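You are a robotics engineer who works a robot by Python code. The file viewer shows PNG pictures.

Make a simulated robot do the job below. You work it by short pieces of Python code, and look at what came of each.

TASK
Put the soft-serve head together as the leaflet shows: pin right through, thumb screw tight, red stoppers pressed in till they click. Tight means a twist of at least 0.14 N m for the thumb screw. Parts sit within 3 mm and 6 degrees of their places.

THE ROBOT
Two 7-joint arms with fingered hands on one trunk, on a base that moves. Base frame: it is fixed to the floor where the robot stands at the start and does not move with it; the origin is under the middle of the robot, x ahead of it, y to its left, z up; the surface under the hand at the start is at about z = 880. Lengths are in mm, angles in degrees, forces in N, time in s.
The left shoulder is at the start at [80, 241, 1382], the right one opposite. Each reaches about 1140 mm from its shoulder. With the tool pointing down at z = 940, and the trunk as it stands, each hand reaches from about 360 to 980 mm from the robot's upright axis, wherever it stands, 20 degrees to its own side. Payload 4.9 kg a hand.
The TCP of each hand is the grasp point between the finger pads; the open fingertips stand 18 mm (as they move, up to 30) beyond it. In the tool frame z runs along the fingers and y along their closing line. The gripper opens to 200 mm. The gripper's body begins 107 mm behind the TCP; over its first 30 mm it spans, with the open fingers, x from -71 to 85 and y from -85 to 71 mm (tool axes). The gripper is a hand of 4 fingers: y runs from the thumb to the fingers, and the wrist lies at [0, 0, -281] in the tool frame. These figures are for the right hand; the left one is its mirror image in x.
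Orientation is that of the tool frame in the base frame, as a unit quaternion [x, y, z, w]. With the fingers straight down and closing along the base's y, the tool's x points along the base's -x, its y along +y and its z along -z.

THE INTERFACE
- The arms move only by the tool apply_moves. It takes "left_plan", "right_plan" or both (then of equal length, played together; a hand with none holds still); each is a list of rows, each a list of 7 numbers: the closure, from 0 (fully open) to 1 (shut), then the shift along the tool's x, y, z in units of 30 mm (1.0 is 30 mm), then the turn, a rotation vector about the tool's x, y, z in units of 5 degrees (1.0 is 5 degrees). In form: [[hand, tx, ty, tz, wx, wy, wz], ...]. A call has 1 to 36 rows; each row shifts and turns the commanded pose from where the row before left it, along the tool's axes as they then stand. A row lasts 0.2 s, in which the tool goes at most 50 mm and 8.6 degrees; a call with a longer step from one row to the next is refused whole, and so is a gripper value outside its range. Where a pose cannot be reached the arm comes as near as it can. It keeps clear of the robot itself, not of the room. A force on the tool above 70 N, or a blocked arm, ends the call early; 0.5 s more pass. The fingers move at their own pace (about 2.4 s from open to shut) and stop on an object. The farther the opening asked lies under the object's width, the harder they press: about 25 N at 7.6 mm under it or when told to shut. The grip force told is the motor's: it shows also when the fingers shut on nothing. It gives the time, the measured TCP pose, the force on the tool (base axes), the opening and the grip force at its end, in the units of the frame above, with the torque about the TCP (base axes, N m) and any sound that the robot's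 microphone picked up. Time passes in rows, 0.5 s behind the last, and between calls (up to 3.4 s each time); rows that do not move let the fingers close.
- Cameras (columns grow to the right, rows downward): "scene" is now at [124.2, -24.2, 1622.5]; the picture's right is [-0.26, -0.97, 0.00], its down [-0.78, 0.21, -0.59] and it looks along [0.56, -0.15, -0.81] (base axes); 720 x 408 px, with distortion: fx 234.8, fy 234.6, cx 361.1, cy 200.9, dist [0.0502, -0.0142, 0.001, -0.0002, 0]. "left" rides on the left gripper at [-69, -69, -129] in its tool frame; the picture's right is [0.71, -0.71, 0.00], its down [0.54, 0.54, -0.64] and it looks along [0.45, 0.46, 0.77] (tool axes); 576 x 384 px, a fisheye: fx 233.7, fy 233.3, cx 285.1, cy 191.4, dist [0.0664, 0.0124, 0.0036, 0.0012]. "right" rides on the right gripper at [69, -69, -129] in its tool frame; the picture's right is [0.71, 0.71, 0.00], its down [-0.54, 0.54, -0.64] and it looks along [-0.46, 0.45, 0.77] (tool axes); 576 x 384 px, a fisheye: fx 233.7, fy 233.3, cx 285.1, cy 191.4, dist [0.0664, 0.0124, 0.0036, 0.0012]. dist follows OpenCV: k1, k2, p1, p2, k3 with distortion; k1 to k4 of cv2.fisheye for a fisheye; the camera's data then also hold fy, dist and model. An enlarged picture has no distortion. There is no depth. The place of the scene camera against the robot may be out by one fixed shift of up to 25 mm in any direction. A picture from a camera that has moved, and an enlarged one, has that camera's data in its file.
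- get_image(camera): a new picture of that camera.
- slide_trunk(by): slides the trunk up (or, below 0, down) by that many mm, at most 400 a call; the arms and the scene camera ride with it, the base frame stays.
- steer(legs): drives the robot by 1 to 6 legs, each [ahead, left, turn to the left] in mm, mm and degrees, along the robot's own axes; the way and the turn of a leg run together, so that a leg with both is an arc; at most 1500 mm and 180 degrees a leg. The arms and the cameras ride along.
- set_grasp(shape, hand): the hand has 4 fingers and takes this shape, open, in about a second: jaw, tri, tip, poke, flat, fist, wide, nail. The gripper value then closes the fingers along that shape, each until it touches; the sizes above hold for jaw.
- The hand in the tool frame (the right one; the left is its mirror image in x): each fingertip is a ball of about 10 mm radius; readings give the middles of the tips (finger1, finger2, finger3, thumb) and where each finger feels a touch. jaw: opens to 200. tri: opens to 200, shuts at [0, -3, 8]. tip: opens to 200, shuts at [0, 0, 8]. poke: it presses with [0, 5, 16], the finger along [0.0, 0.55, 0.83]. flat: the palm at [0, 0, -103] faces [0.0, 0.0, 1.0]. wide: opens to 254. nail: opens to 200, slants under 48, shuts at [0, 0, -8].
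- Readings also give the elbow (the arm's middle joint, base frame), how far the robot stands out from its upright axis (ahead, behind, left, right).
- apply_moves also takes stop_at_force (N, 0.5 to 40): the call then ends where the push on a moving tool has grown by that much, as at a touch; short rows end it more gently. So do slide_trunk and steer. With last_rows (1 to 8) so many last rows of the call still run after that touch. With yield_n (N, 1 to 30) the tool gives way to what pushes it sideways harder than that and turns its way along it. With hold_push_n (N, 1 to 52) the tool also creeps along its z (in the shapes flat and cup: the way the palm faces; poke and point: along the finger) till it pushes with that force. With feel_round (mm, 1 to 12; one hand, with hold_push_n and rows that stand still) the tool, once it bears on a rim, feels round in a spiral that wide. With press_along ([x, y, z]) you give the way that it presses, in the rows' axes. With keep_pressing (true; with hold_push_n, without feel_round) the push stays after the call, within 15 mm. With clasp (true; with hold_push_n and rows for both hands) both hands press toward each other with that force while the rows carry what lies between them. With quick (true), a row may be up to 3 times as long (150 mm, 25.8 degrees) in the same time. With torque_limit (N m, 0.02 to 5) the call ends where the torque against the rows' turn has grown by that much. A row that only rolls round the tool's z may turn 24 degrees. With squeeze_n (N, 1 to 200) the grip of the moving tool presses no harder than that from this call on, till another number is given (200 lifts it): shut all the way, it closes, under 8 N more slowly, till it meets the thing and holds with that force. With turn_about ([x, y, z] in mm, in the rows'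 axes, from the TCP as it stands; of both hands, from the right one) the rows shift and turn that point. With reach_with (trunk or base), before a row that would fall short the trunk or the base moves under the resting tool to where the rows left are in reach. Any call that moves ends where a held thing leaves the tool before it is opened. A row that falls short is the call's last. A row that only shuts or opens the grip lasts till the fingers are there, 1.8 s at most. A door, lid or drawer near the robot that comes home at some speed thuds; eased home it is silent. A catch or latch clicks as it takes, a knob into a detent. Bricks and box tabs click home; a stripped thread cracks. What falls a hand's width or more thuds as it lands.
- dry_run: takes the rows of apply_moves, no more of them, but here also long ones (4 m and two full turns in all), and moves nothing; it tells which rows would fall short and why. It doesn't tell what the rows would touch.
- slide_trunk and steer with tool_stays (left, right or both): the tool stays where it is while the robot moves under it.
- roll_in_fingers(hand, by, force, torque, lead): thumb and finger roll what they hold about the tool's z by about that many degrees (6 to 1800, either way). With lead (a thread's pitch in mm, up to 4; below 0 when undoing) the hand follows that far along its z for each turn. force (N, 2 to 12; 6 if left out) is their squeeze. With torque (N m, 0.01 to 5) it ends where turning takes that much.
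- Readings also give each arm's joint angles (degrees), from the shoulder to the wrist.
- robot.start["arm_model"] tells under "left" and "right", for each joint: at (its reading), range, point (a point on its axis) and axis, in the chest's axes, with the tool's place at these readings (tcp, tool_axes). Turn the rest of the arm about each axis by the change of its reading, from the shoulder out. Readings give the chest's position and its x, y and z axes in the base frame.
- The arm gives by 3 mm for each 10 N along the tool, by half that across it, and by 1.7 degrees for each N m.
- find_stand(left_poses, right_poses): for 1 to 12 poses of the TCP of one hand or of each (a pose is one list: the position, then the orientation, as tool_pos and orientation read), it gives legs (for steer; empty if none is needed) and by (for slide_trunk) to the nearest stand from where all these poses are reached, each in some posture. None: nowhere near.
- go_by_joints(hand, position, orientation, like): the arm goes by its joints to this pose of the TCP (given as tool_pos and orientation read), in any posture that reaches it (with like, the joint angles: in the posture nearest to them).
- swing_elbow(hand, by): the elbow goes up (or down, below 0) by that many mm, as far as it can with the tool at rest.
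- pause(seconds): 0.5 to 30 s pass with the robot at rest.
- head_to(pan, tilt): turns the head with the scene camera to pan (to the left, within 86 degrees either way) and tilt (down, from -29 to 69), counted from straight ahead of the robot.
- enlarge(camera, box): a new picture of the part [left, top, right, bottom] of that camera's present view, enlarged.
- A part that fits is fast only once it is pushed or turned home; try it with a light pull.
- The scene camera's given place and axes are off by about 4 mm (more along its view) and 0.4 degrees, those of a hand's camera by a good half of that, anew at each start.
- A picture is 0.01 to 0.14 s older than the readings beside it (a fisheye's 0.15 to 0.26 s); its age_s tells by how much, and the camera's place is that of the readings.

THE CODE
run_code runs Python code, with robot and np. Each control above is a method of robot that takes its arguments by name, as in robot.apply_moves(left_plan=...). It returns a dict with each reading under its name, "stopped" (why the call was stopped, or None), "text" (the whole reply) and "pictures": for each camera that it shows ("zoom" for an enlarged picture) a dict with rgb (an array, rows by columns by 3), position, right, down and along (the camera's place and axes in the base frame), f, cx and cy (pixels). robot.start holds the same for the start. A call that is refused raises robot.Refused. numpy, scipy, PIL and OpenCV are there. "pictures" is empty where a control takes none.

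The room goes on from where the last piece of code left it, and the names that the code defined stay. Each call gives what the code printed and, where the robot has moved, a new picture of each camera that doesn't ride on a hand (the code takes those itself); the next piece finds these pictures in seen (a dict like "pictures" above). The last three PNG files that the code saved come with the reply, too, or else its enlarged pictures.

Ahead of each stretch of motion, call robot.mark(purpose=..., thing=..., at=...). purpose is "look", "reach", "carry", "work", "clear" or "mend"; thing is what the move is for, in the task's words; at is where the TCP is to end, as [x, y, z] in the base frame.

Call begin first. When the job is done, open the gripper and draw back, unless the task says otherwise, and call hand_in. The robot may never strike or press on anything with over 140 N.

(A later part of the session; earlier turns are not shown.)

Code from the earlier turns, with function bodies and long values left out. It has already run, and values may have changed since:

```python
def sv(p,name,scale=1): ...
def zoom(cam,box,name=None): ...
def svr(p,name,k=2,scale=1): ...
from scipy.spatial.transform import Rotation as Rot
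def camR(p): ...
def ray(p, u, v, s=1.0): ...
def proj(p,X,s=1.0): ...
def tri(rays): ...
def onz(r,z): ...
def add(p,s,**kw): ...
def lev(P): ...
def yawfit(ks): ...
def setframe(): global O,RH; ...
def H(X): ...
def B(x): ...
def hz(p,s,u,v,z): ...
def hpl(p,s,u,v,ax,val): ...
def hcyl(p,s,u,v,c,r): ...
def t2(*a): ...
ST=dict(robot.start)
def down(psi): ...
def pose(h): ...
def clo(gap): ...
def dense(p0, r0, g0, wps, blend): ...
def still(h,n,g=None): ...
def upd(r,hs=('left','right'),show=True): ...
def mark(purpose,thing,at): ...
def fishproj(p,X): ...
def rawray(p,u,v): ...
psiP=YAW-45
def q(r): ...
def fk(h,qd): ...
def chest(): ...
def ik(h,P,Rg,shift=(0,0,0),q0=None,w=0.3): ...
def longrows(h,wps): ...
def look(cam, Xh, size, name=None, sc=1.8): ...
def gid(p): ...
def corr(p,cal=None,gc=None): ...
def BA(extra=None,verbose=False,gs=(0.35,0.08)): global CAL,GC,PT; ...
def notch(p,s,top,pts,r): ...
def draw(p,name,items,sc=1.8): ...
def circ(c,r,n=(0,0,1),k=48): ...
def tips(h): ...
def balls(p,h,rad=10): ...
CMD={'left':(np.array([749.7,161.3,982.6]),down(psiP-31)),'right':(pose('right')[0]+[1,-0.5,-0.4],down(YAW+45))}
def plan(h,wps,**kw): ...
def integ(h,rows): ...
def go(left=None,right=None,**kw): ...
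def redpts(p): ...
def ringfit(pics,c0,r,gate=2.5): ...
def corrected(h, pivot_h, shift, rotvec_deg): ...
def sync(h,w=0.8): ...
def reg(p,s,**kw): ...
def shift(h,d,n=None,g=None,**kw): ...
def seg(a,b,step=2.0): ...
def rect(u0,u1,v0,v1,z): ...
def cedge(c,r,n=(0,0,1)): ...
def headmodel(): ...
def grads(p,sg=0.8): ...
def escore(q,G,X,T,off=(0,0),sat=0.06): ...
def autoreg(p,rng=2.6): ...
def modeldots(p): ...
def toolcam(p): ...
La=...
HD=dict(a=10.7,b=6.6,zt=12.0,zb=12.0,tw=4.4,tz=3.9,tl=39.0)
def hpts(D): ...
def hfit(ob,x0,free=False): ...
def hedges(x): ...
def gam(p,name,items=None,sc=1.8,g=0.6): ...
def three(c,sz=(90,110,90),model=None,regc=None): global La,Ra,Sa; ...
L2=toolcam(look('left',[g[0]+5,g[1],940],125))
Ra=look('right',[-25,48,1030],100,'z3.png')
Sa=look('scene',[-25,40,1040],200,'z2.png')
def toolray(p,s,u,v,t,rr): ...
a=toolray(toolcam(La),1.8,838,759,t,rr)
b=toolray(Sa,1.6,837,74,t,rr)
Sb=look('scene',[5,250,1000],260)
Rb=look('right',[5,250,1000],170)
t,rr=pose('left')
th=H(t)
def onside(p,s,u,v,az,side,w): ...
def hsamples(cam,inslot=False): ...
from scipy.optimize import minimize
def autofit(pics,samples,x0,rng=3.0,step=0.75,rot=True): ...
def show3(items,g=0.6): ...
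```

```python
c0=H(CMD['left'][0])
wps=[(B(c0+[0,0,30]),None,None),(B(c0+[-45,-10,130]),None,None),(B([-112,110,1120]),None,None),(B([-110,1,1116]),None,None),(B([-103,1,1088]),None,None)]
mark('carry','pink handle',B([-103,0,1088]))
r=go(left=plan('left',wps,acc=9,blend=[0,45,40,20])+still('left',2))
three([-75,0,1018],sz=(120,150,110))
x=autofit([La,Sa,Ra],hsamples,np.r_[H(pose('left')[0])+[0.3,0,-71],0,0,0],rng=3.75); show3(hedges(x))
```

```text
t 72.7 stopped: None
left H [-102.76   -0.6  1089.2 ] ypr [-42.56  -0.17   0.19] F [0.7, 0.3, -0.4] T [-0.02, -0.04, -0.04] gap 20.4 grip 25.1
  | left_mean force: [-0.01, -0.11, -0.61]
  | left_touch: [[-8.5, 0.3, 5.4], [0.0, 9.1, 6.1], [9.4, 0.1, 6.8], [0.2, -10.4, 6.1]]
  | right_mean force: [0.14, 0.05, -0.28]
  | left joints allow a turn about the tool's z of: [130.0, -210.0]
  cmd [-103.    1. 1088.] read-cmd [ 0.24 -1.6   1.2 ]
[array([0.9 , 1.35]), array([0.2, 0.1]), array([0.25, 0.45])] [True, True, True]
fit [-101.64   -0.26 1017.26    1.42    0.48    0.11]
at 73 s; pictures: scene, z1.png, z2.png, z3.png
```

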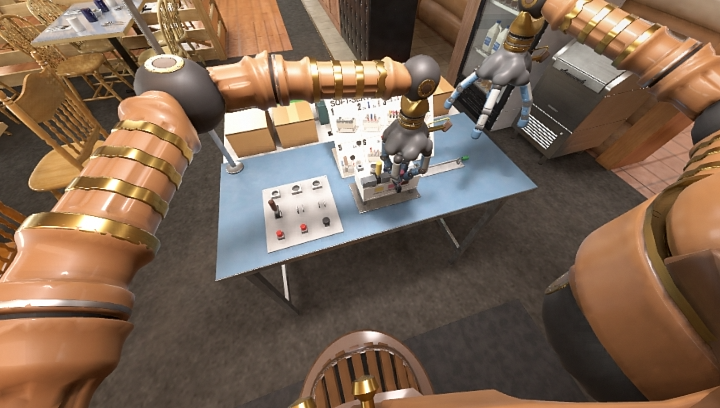

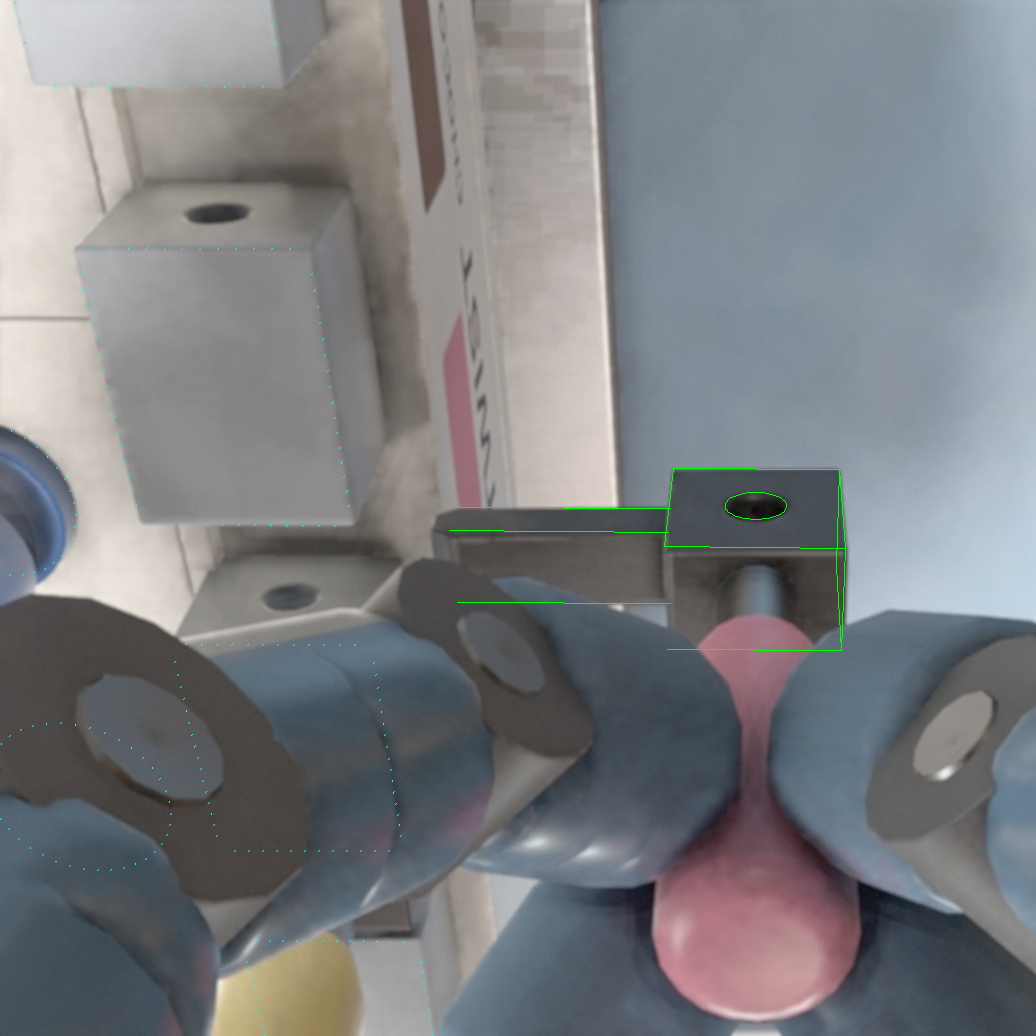

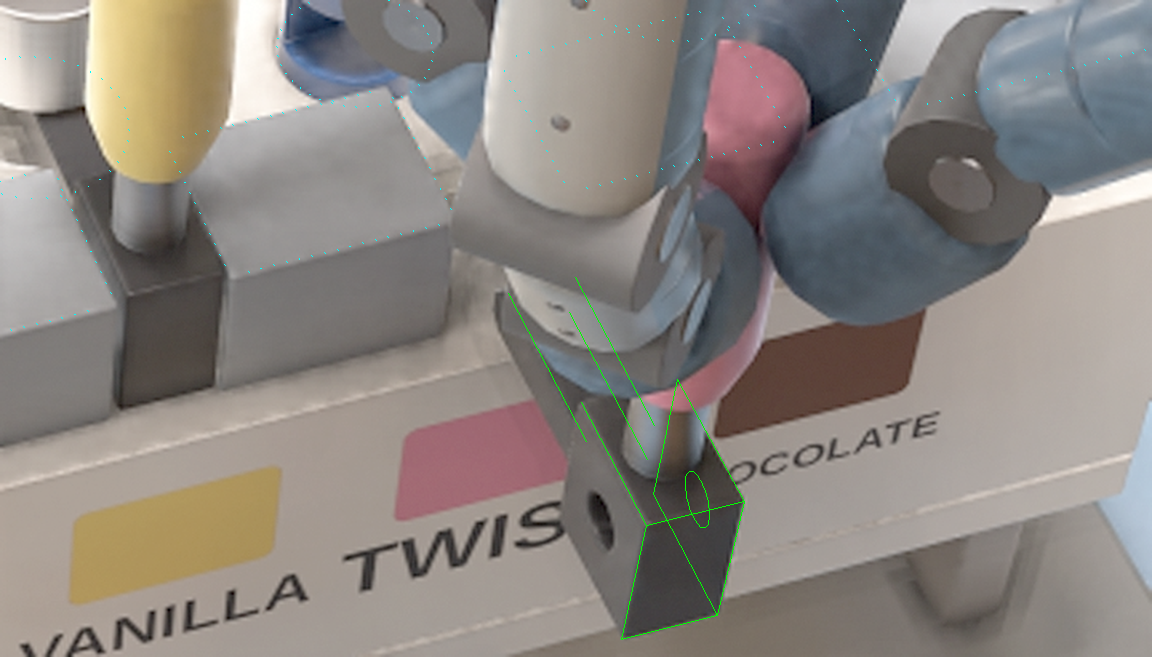

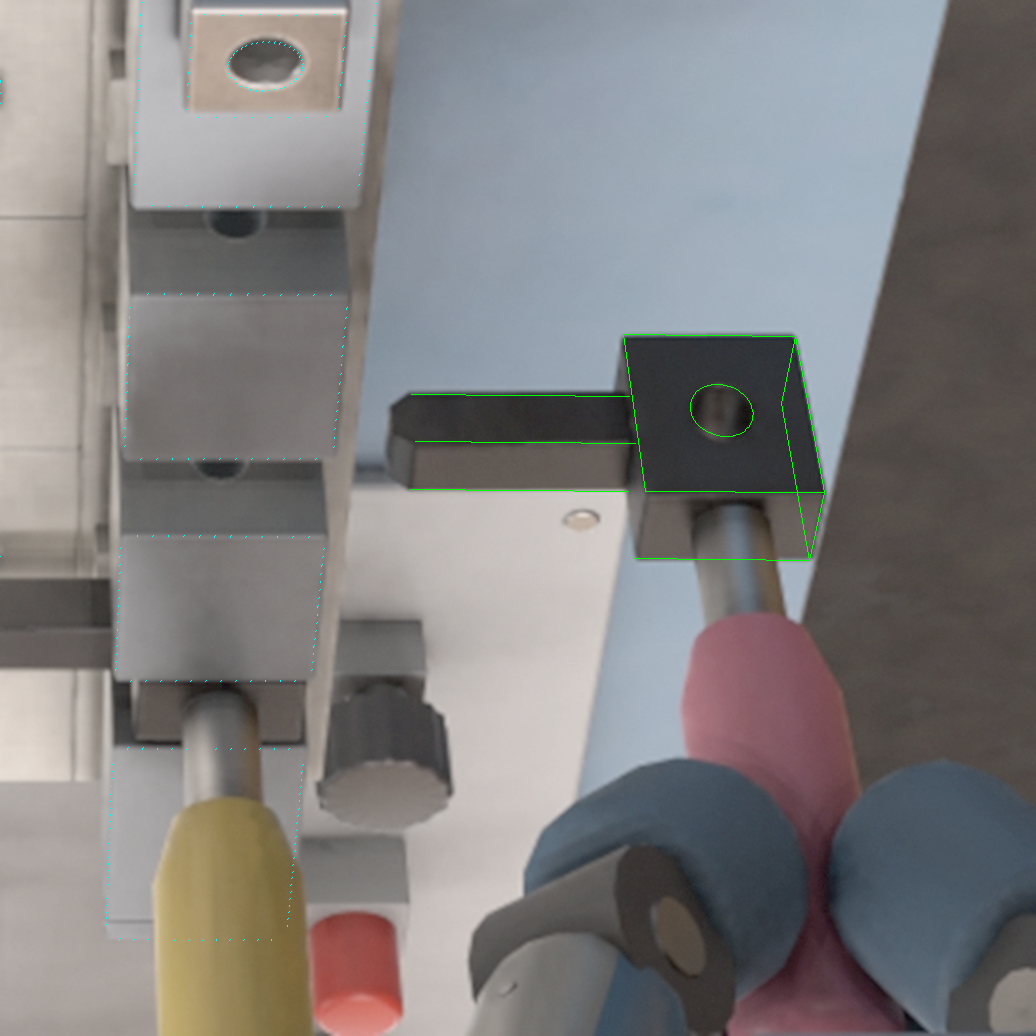

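```python
p1,r1=corrected('left',x[:3],[4,0.3,1014.8-x[2]],[-0.4,-0.1,0])
mark('carry','pink handle',p1+RH@[57,0,0])
r=go(left=plan('left',[(p1,r1,None),(p1+RH@[-66.8-x[0]-4,0,0],None,None)],vmax=9,acc=4,blend=3)+still('left',1))
three([-58,0,1018])
x=autofit([La,Sa,Ra],lambda c:hsamples(c,True),[-66.8,0,1014.5,0,0,0],rng=2.25); show3(hedges(x))
```

```text
t 74.1 stopped: None
left H [ -67.22    2.21 1086.5 ] ypr [-42.67  -0.34  -0.24] F [0.1, 1.0, 0.4] T [0.01, 0.01, -0.03] gap 20.4 grip 25.2
  | left_touch: [[-9.3, 0.0, 6.2], [0.4, 9.0, 6.1], [8.5, -0.4, 6.2], [-0.6, -9.5, 5.7]]
  | left joints allow a turn about the tool's z of: [120.0, -220.0]
  cmd [ -68.28    1.8  1085.54] read-cmd [1.06 0.4  0.96]
[array([ 0.  , -0.05]), array([0.15, 0.15]), array([-0.2 ,  0.55])] [True, True, True]
fit [ -67.7    -0.66 1014.76   -0.07   -0.59    0.17]
at 74 s; pictures: scene, z1.png, z2.png, z3.png
```

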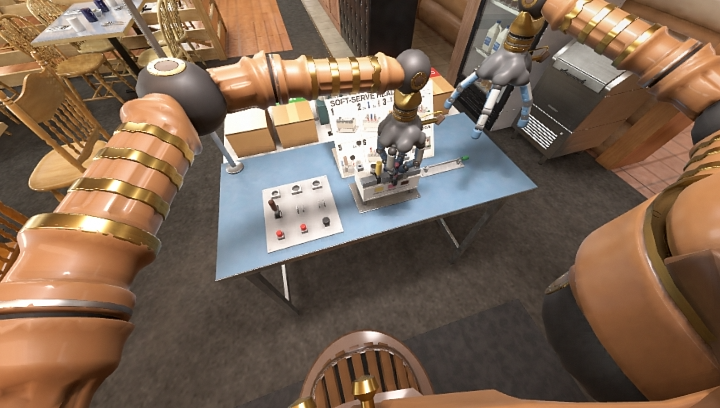

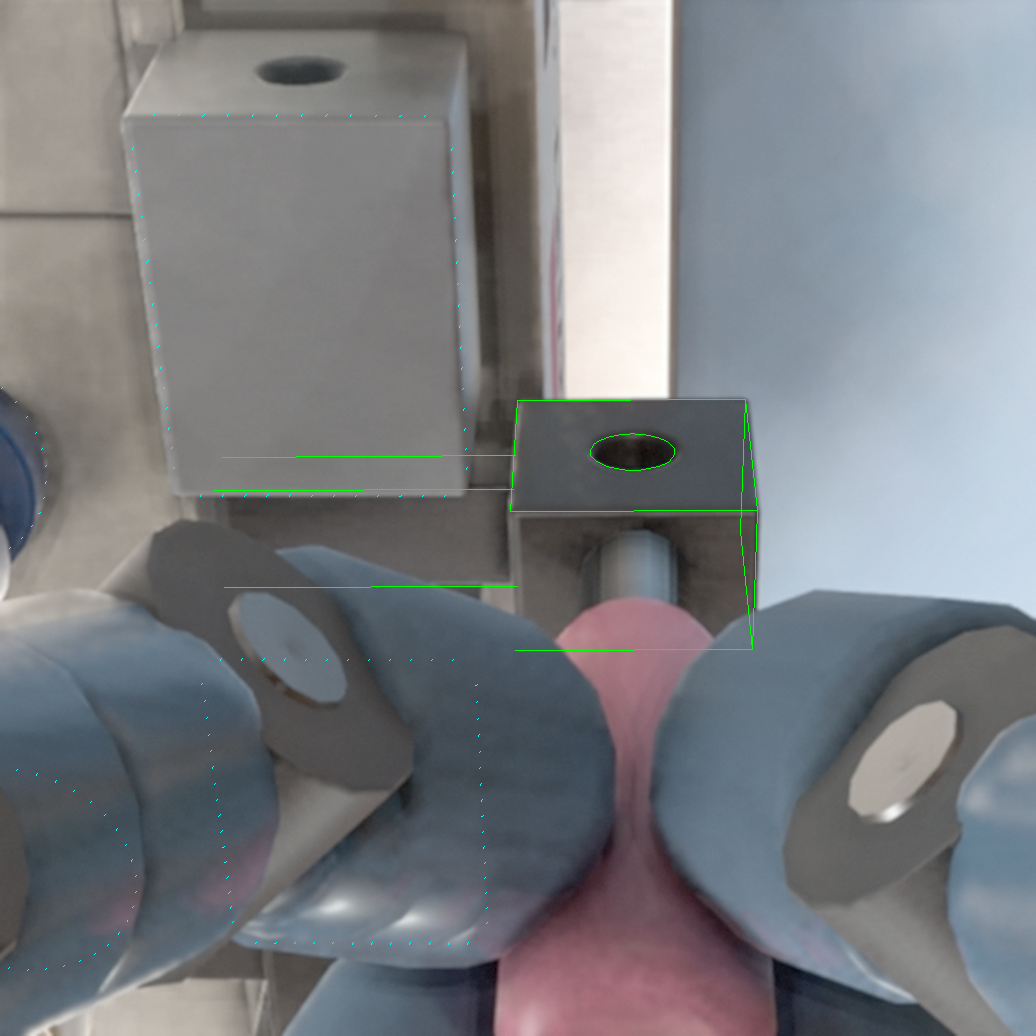

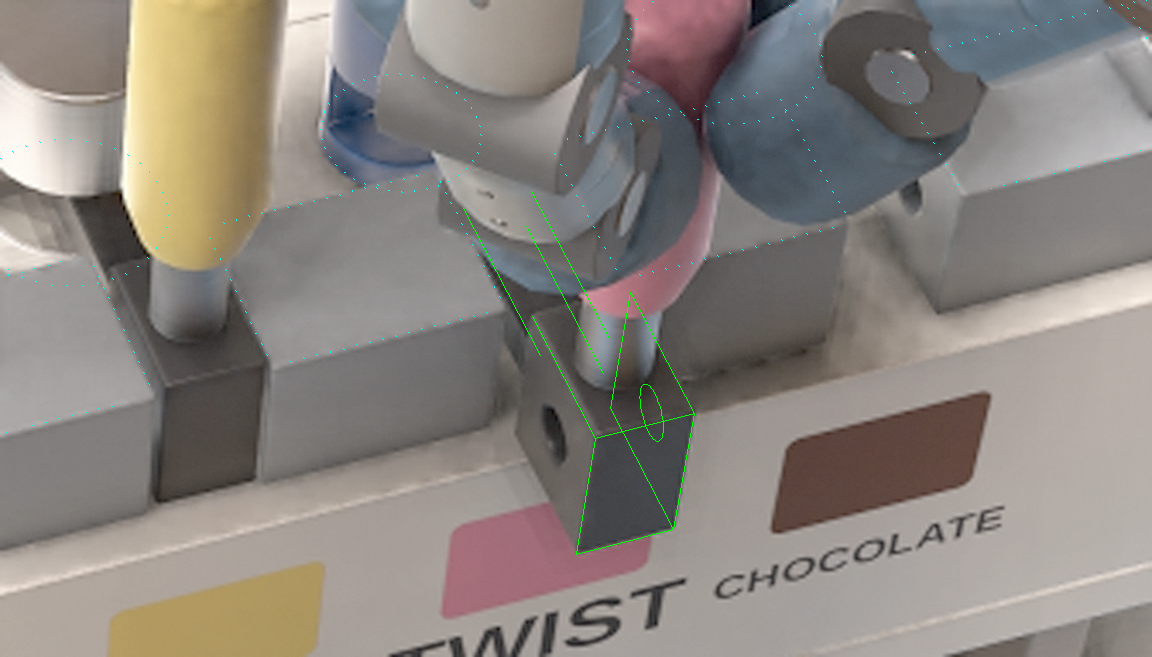

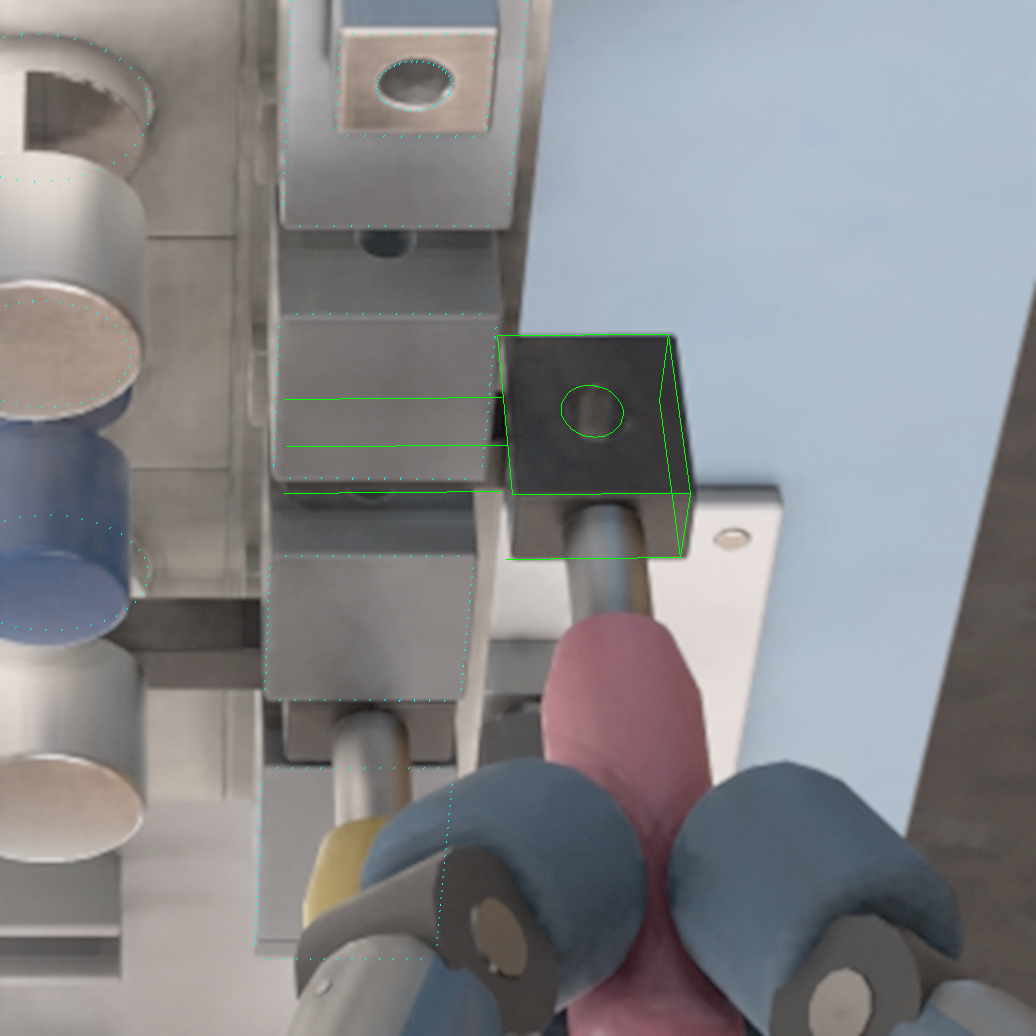

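```python
p0,r1=CMD['left']; p1=p0+RH@[1.5,0.35,-0.5]; p2=p1+RH@[-40.5-x[0]-1.5,0,0]
r=go(left=plan('left',[(p1,None,None)],n=1)+plan('left',[(p2,None,None)],start=(p1,r1),vmax=4.5,acc=3,vend=1.5)+still('left',2),stop_at_force=2.0)
xe=np.array([-40.8,0,1013.8,0,0,0])
three([-35,0,1018],model=hedges(xe))
```

```text
t 76.3 stopped: None
left H [ -40.87    0.37 1086.2 ] ypr [-42.67  -0.45  -0.2 ] F [0.4, -1.1, 0.3] T [0.0, 0.03, 0.01] gap 20.4 grip 25.1
  | left_mean force: [-0.58, 0.21, -0.43]
  | left_touch: [[-8.7, 0.2, 5.7], [0.5, 9.6, 5.7], [9.2, -0.5, 5.7], [0.4, -9.6, 5.8]]
  | right_mean force: [-0.12, -0.23, 0.59]
  | left joints allow a turn about the tool's z of: [120.0, -220.0]
  cmd [ -41.08    2.15 1085.04] read-cmd [ 0.21 -1.78  1.16]
[array([-0.2 , -0.55]), array([0.15, 0.2 ]), array([0.25, 0.85])] [True, True, True]
at 76 s; pictures: scene, z1.png, z2.png, z3.png
```

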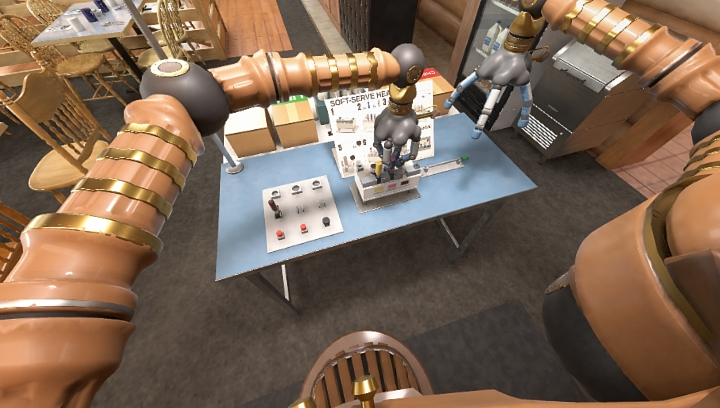

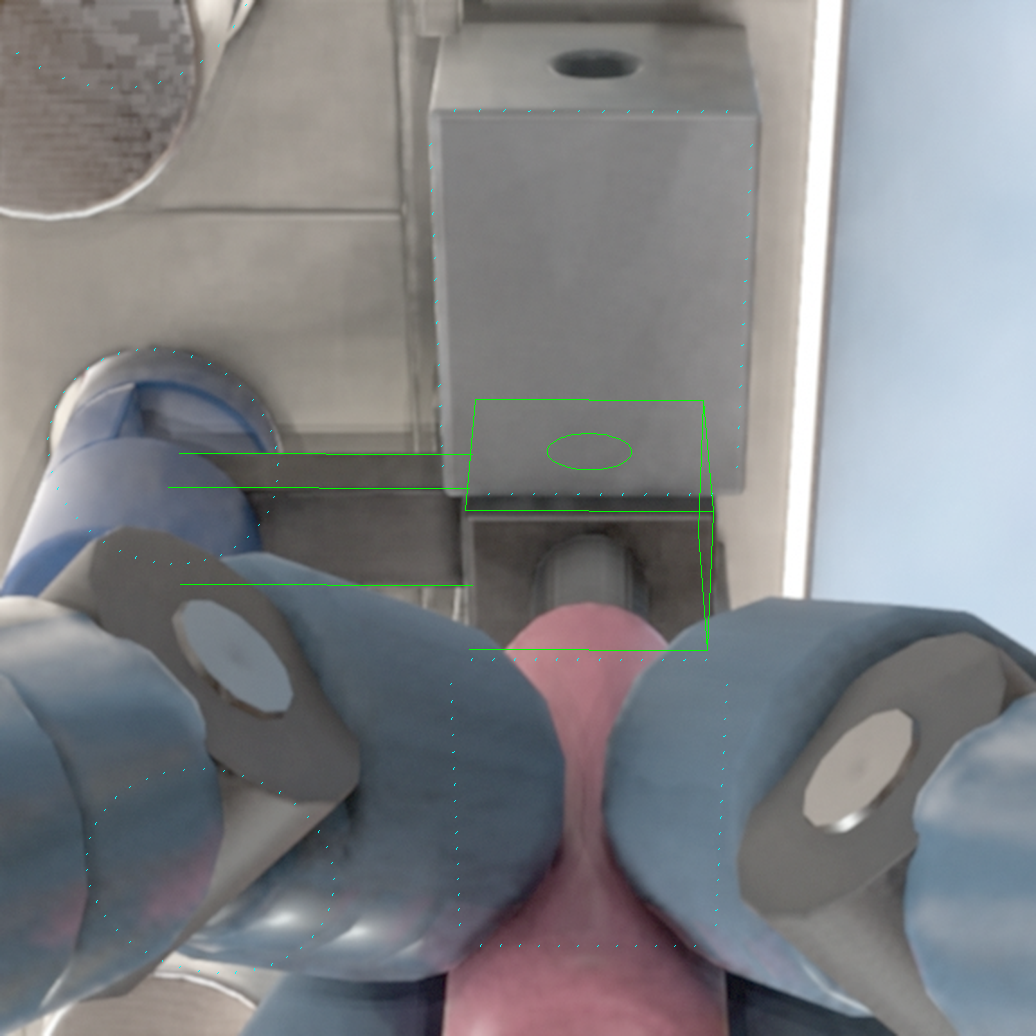

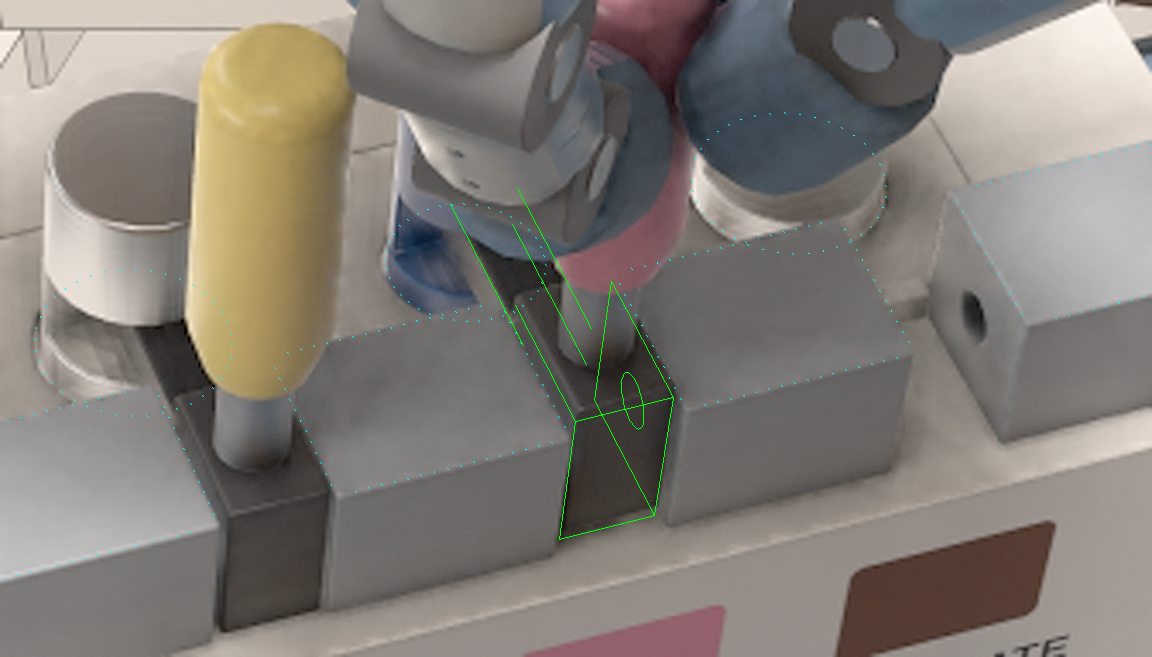

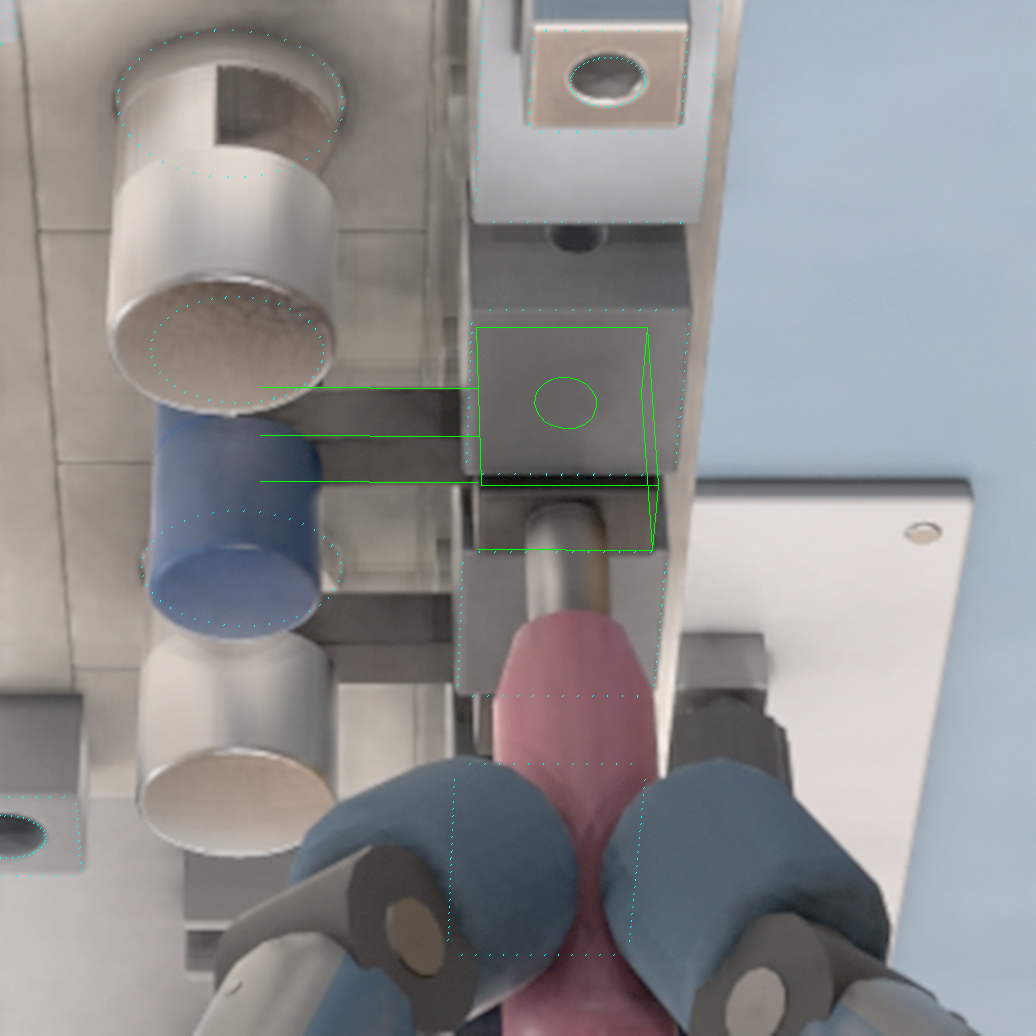

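```python
c0=H(CMD['left'][0])
mark('clear','pink handle',B(c0+[0,0,40]))
r=go(left=shift('left',[0,0,-1.7],n=1)+still('left',1)+still('left',2,clo(30)))
g=H(PT['brown']); print(g)
mark('reach','brown handle',B([g[0],g[1],974]))
wps=[(B(c0+[0,0,26]),None,None),(B(c0+[0,0,58]),None,None),(B([g[0]-10,g[1]-120,1135]),down(psiP),clo(40)),(B([g[0]+.5,g[1],1040]),None,None),(B([g[0]+.5,g[1],973.3]),None,None)]
r=go(left=plan('left',wps,acc=9,blend=[0,25,60,20])+still('left',1,clo(40)))
L2=toolcam(look('left',[g[0]+5,g[1],940],125)); t,rr=pose('left')
draw(L2,'z1.png',[([t+rr.apply([0,0,z])],'red') for z in(t[2]-910,)]+[(circ(np.r_[t[:2],976.8],7),'lime')])
Ra=look('right',[-25,10,1030],100,'z3.png'); Sa=look('scene',[-25,10,1040],200,'z2.png')
```

```text
t 78.2 stopped: None
left H [ -40.87    3.07 1084.1 ] ypr [-42.67  -0.45  -0.2 ] F [1.0, 0.8, 0.3] T [0.0, -0.02, -0.01] gap 29.0 grip 0.1
  | left_mean force: [-0.21, -0.09, 0.42]
  | right_mean force: [0.02, 0.13, 0.29]
  | left joints allow a turn about the tool's z of: [120.0, -220.0]
  cmd [ -41.08    2.15 1083.34] read-cmd [0.21 0.92 0.76]
[  4.89 410.19 976.81]
t 82.0 stopped: None
left H [  3.95 410.23 972.3 ] ypr [-42.82  -0.04  -0.11] F [-0.2, -0.1, 0.9] T [0.02, 0.01, -0.02] gap 39.8 grip 0.0
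  | left joints allow a turn about the tool's z of: [100.0, -250.0]
  cmd [  5.39 410.19 973.3 ] read-cmd [-1.44  0.04 -1.  ]
at 82 s; pictures: scene, z1.png, z3.png, z2.png
```

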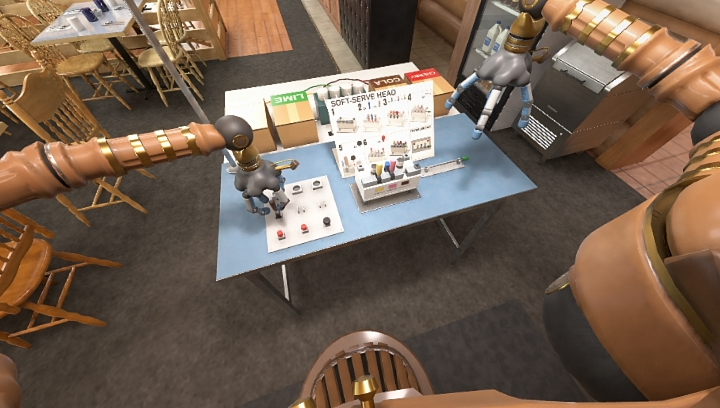

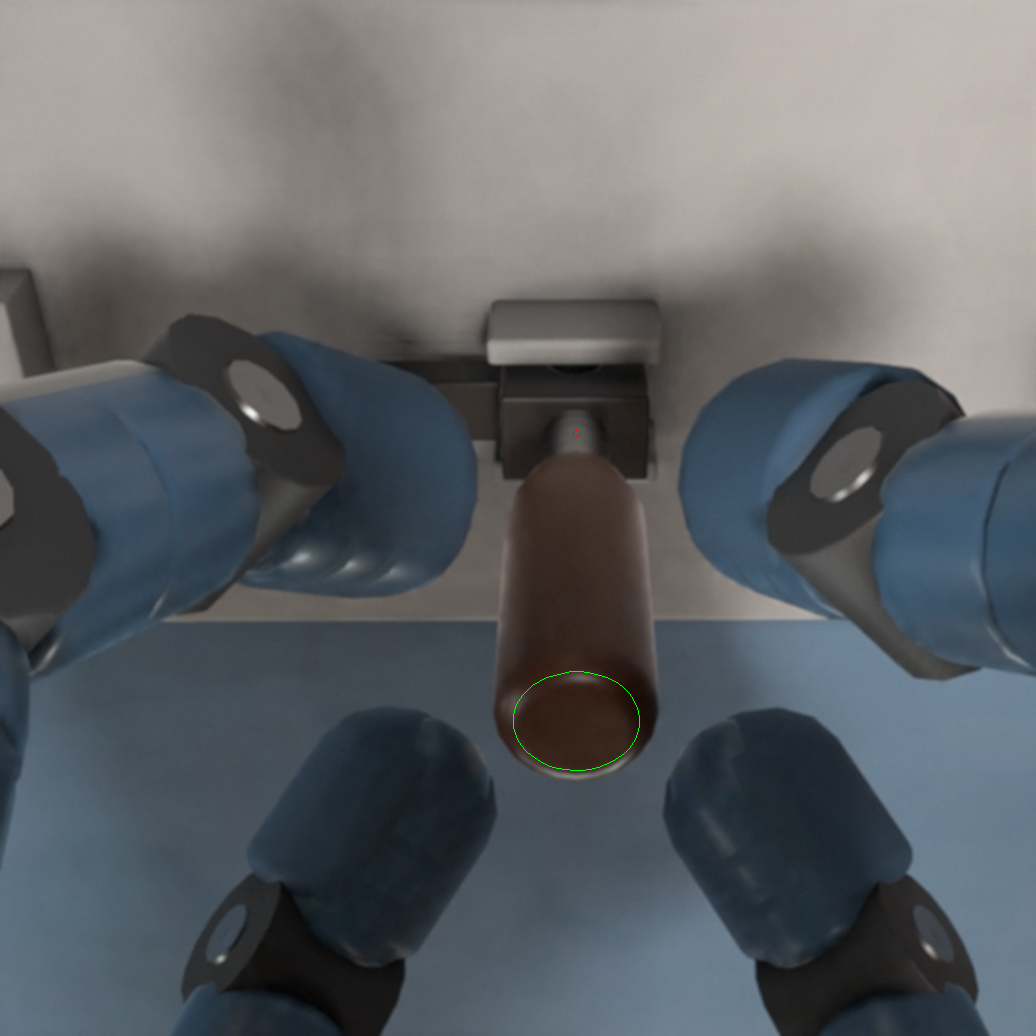

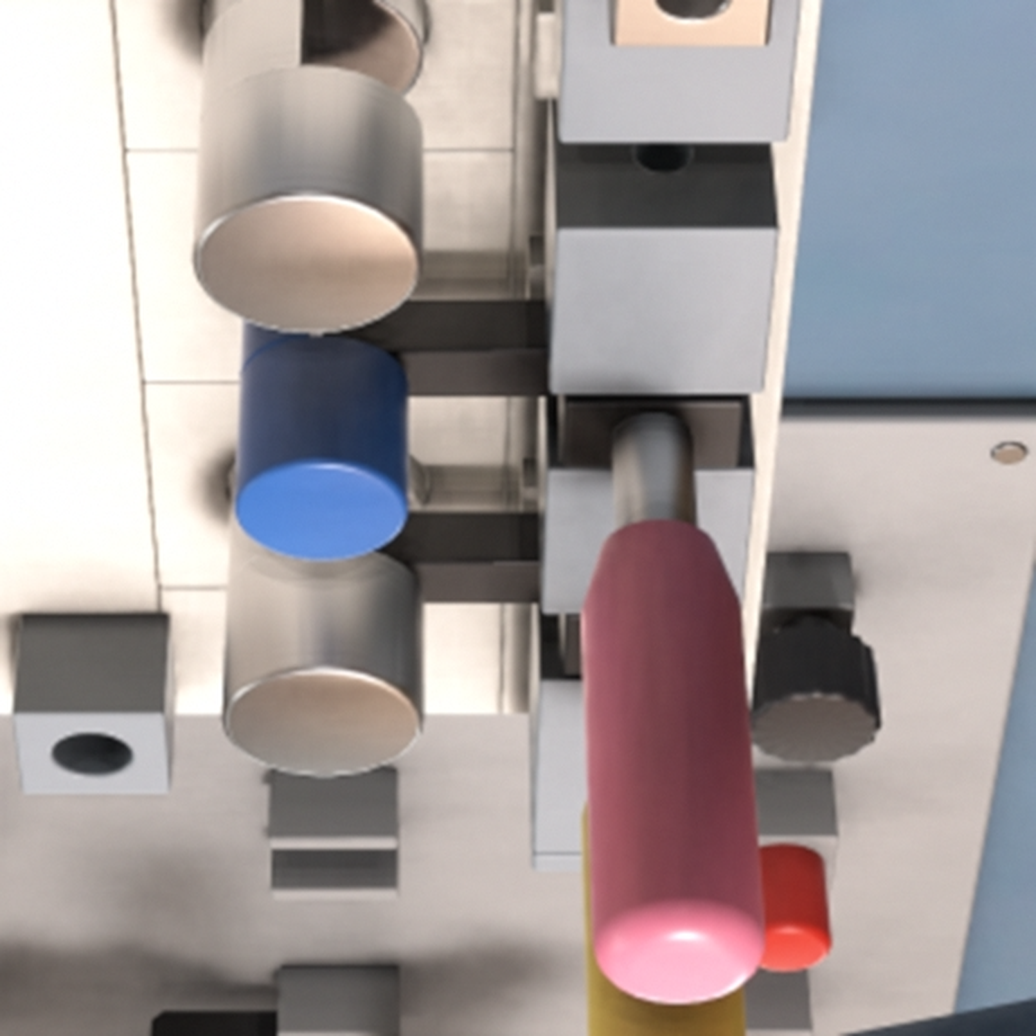

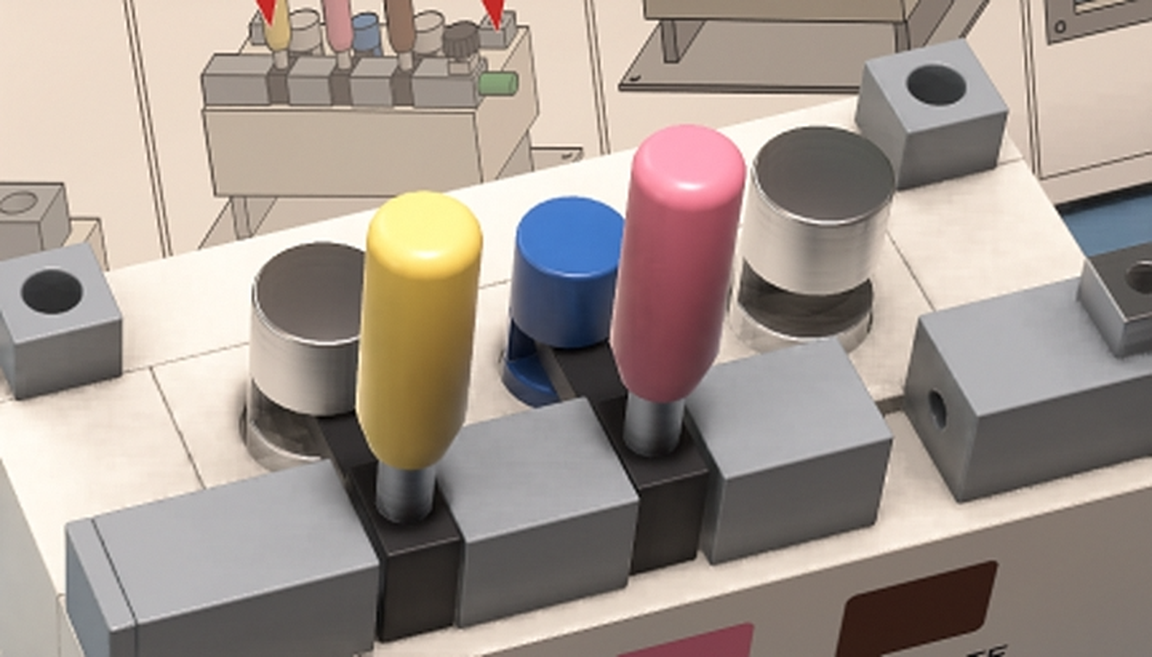

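```python
r=go(left=shift('left',[0.2,0,0],n=1,g=clo(30))+still('left',3,clo(5)))
if 14<ST['left_finger_gap']<22 and ST['left_grip_force']>12:
    c0=H(CMD['left'][0])
    wps=[(B(c0+[0,0,30]),None,None),(B(c0+[-30,-40,125]),None,None),(B([-112,110,1120]),None,None),(B([-110,-46.5,1116]),None,None),(B([-103,-46.5,1087]),None,None)]
    mark('carry','brown handle',B([-103,-48,1087]))
    r=go(left=plan('left',wps,acc=9,blend=[0,45,50,20])+still('left',2))
    three([-75,-48,1018],sz=(120,150,110))
    x=autofit([La,Sa,Ra],hsamples,np.r_[H(pose('left')[0])+[0.3,0,-72],0,0,0],rng=3.75); show3(hedges(x))
```

```text
t 83.5 stopped: None
left H [  4.35 410.01 972.8 ] ypr [-42.71  -0.19  -0.17] F [0.6, 0.9, 0.0] T [-0.02, -0.01, -0.02] gap 18.9 grip 25.1
  | left_mean force: [-0.07, -0.05, 0.39]
  | left_touch: [[-9.6, 0.3, 6.0], [0.2, 10.0, 6.9], [10.4, 0.5, 4.9], [-0.6, -9.3, 6.0]]
  | right_mean force: [0.14, -0.32, -0.37]
  | left joints allow a turn about the tool's z of: [100.0, -250.0]
  cmd [  5.59 410.19 973.3 ] read-cmd [-1.24 -0.18 -0.5 ]
t 87.7 stopped: None
left H [-101.93  -48.27 1087.  ] ypr [-42.82  -0.19  -0.17] F [-0.2, 0.1, -1.0] T [0.01, -0.04, -0.02] gap 18.9 grip 25.2
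  | left_mean force: [0.44, -0.12, 0.05]
  | left_touch: [[-8.4, -0.4, 5.9], [0.5, 9.6, 5.8], [9.8, 0.8, 5.8], [0.2, -9.1, 5.3]]
  | right_mean force: [-0.28, 0.15, 0.35]
  | left joints allow a turn about the tool's z of: [120.0, -230.0]
  cmd [-103.   -46.5 1087. ] read-cmd [ 1.07 -1.77  0.  ]
[array([ 0.2 , -0.15]), array([0.25, 0.15]), array([-0.15,  0.1 ])] [True, True, True]
fit [-102.54  -48.03 1015.66    0.79    0.83   -0.16]
at 88 s; pictures: scene, z1.png, z2.png, z3.png
```

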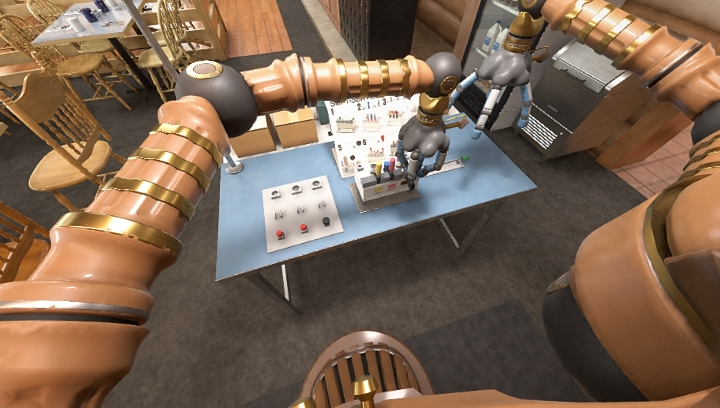

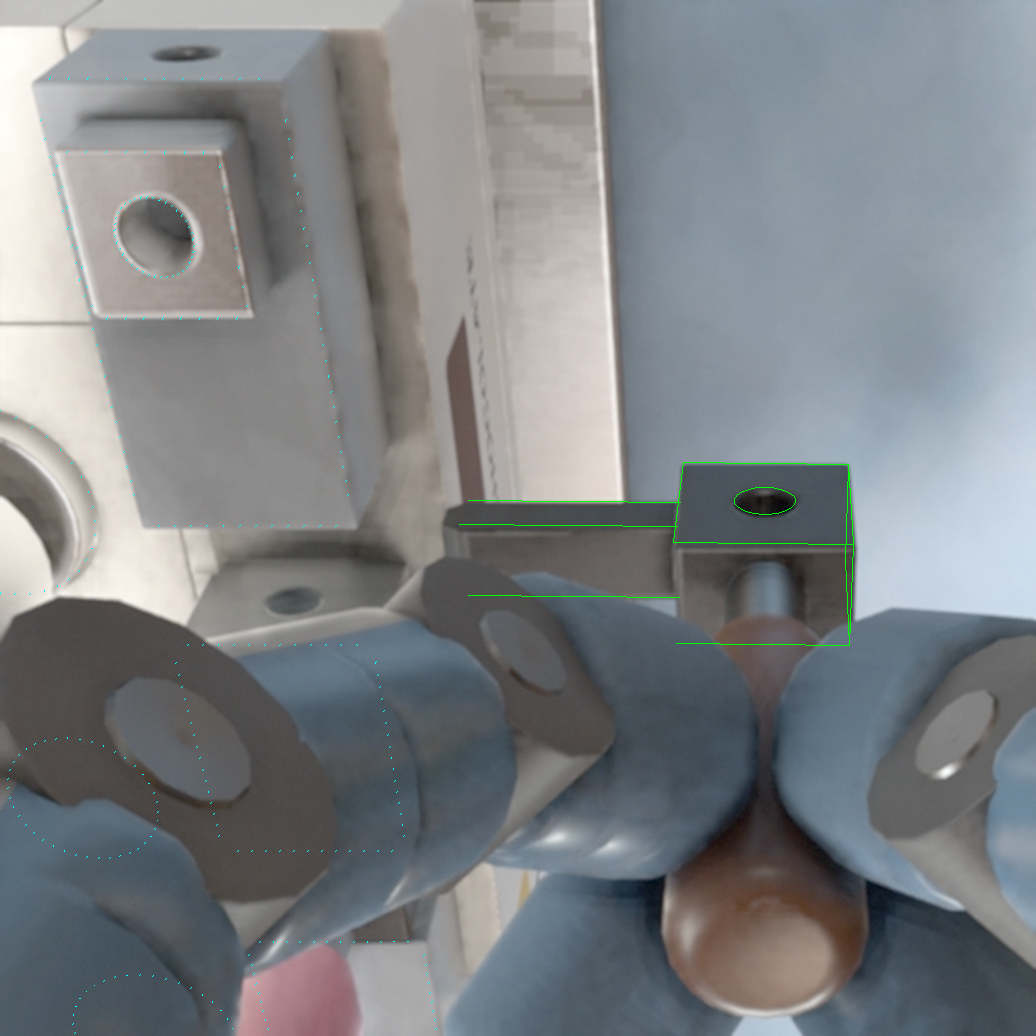

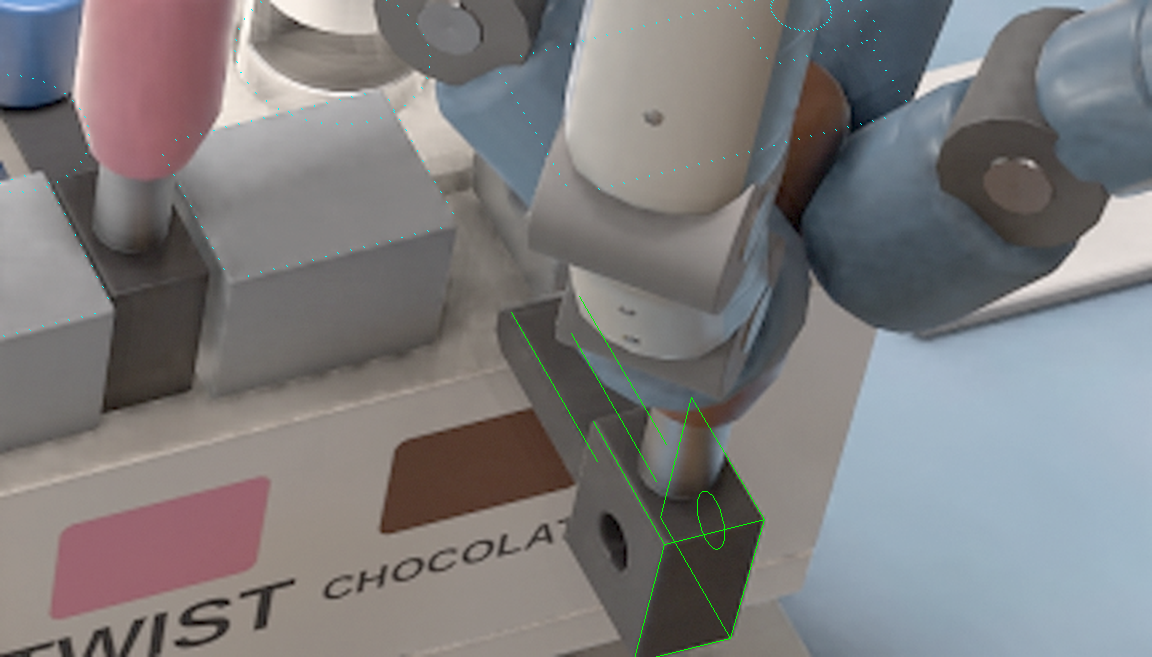

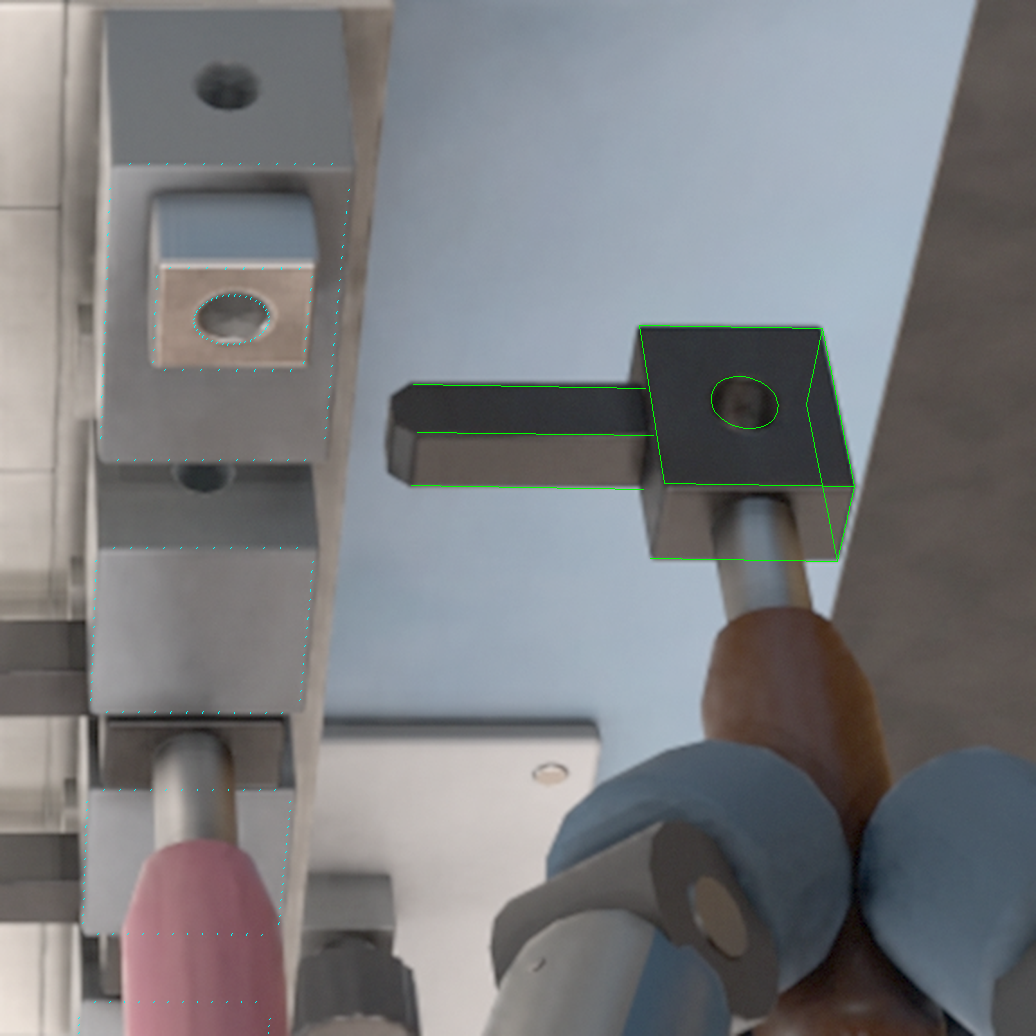

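```python
p1,r1=corrected('left',x[:3],[4,0.35,1014.6-x[2]],[-0.2,-0.4,0])
mark('carry','brown handle',p1+RH@[57,0,0])
r=go(left=plan('left',[(p1,r1,None),(p1+RH@[-66.5-x[0]-4,0,0],None,None)],vmax=9,acc=4,blend=3)+still('left',1))
three([-58,-48,1018])
x=autofit([La,Sa,Ra],lambda c:hsamples(c,True),[-66.8,-48,1014.5,0,0,0],rng=2.25); show3(hedges(x))
```

```text
t 89.0 stopped: None
left H [ -68.04  -46.6  1087.  ] ypr [-42.81  -0.45  -0.19] F [0.5, 0.0, -1.0] T [0.0, 0.02, -0.01] gap 19.0 grip 24.9
  | left_touch: [[-9.4, -1.0, 5.7], [0.1, 8.6, 6.1], [10.4, -0.1, 5.8], [0.8, -9.1, 6.3]]
  | left joints allow a turn about the tool's z of: [120.0, -220.0]
  cmd [ -67.46  -45.9  1085.95] read-cmd [-0.57 -0.7   1.05]
[array([-0.85,  0.7 ]), array([-0.15,  0.  ]), array([-0.15,  0.7 ])] [True, True, True]
fit [ -67.97  -46.01 1015.37   -0.88   -1.66   -0.72]
at 89 s; pictures: scene, z1.png, z2.png, z3.png
```

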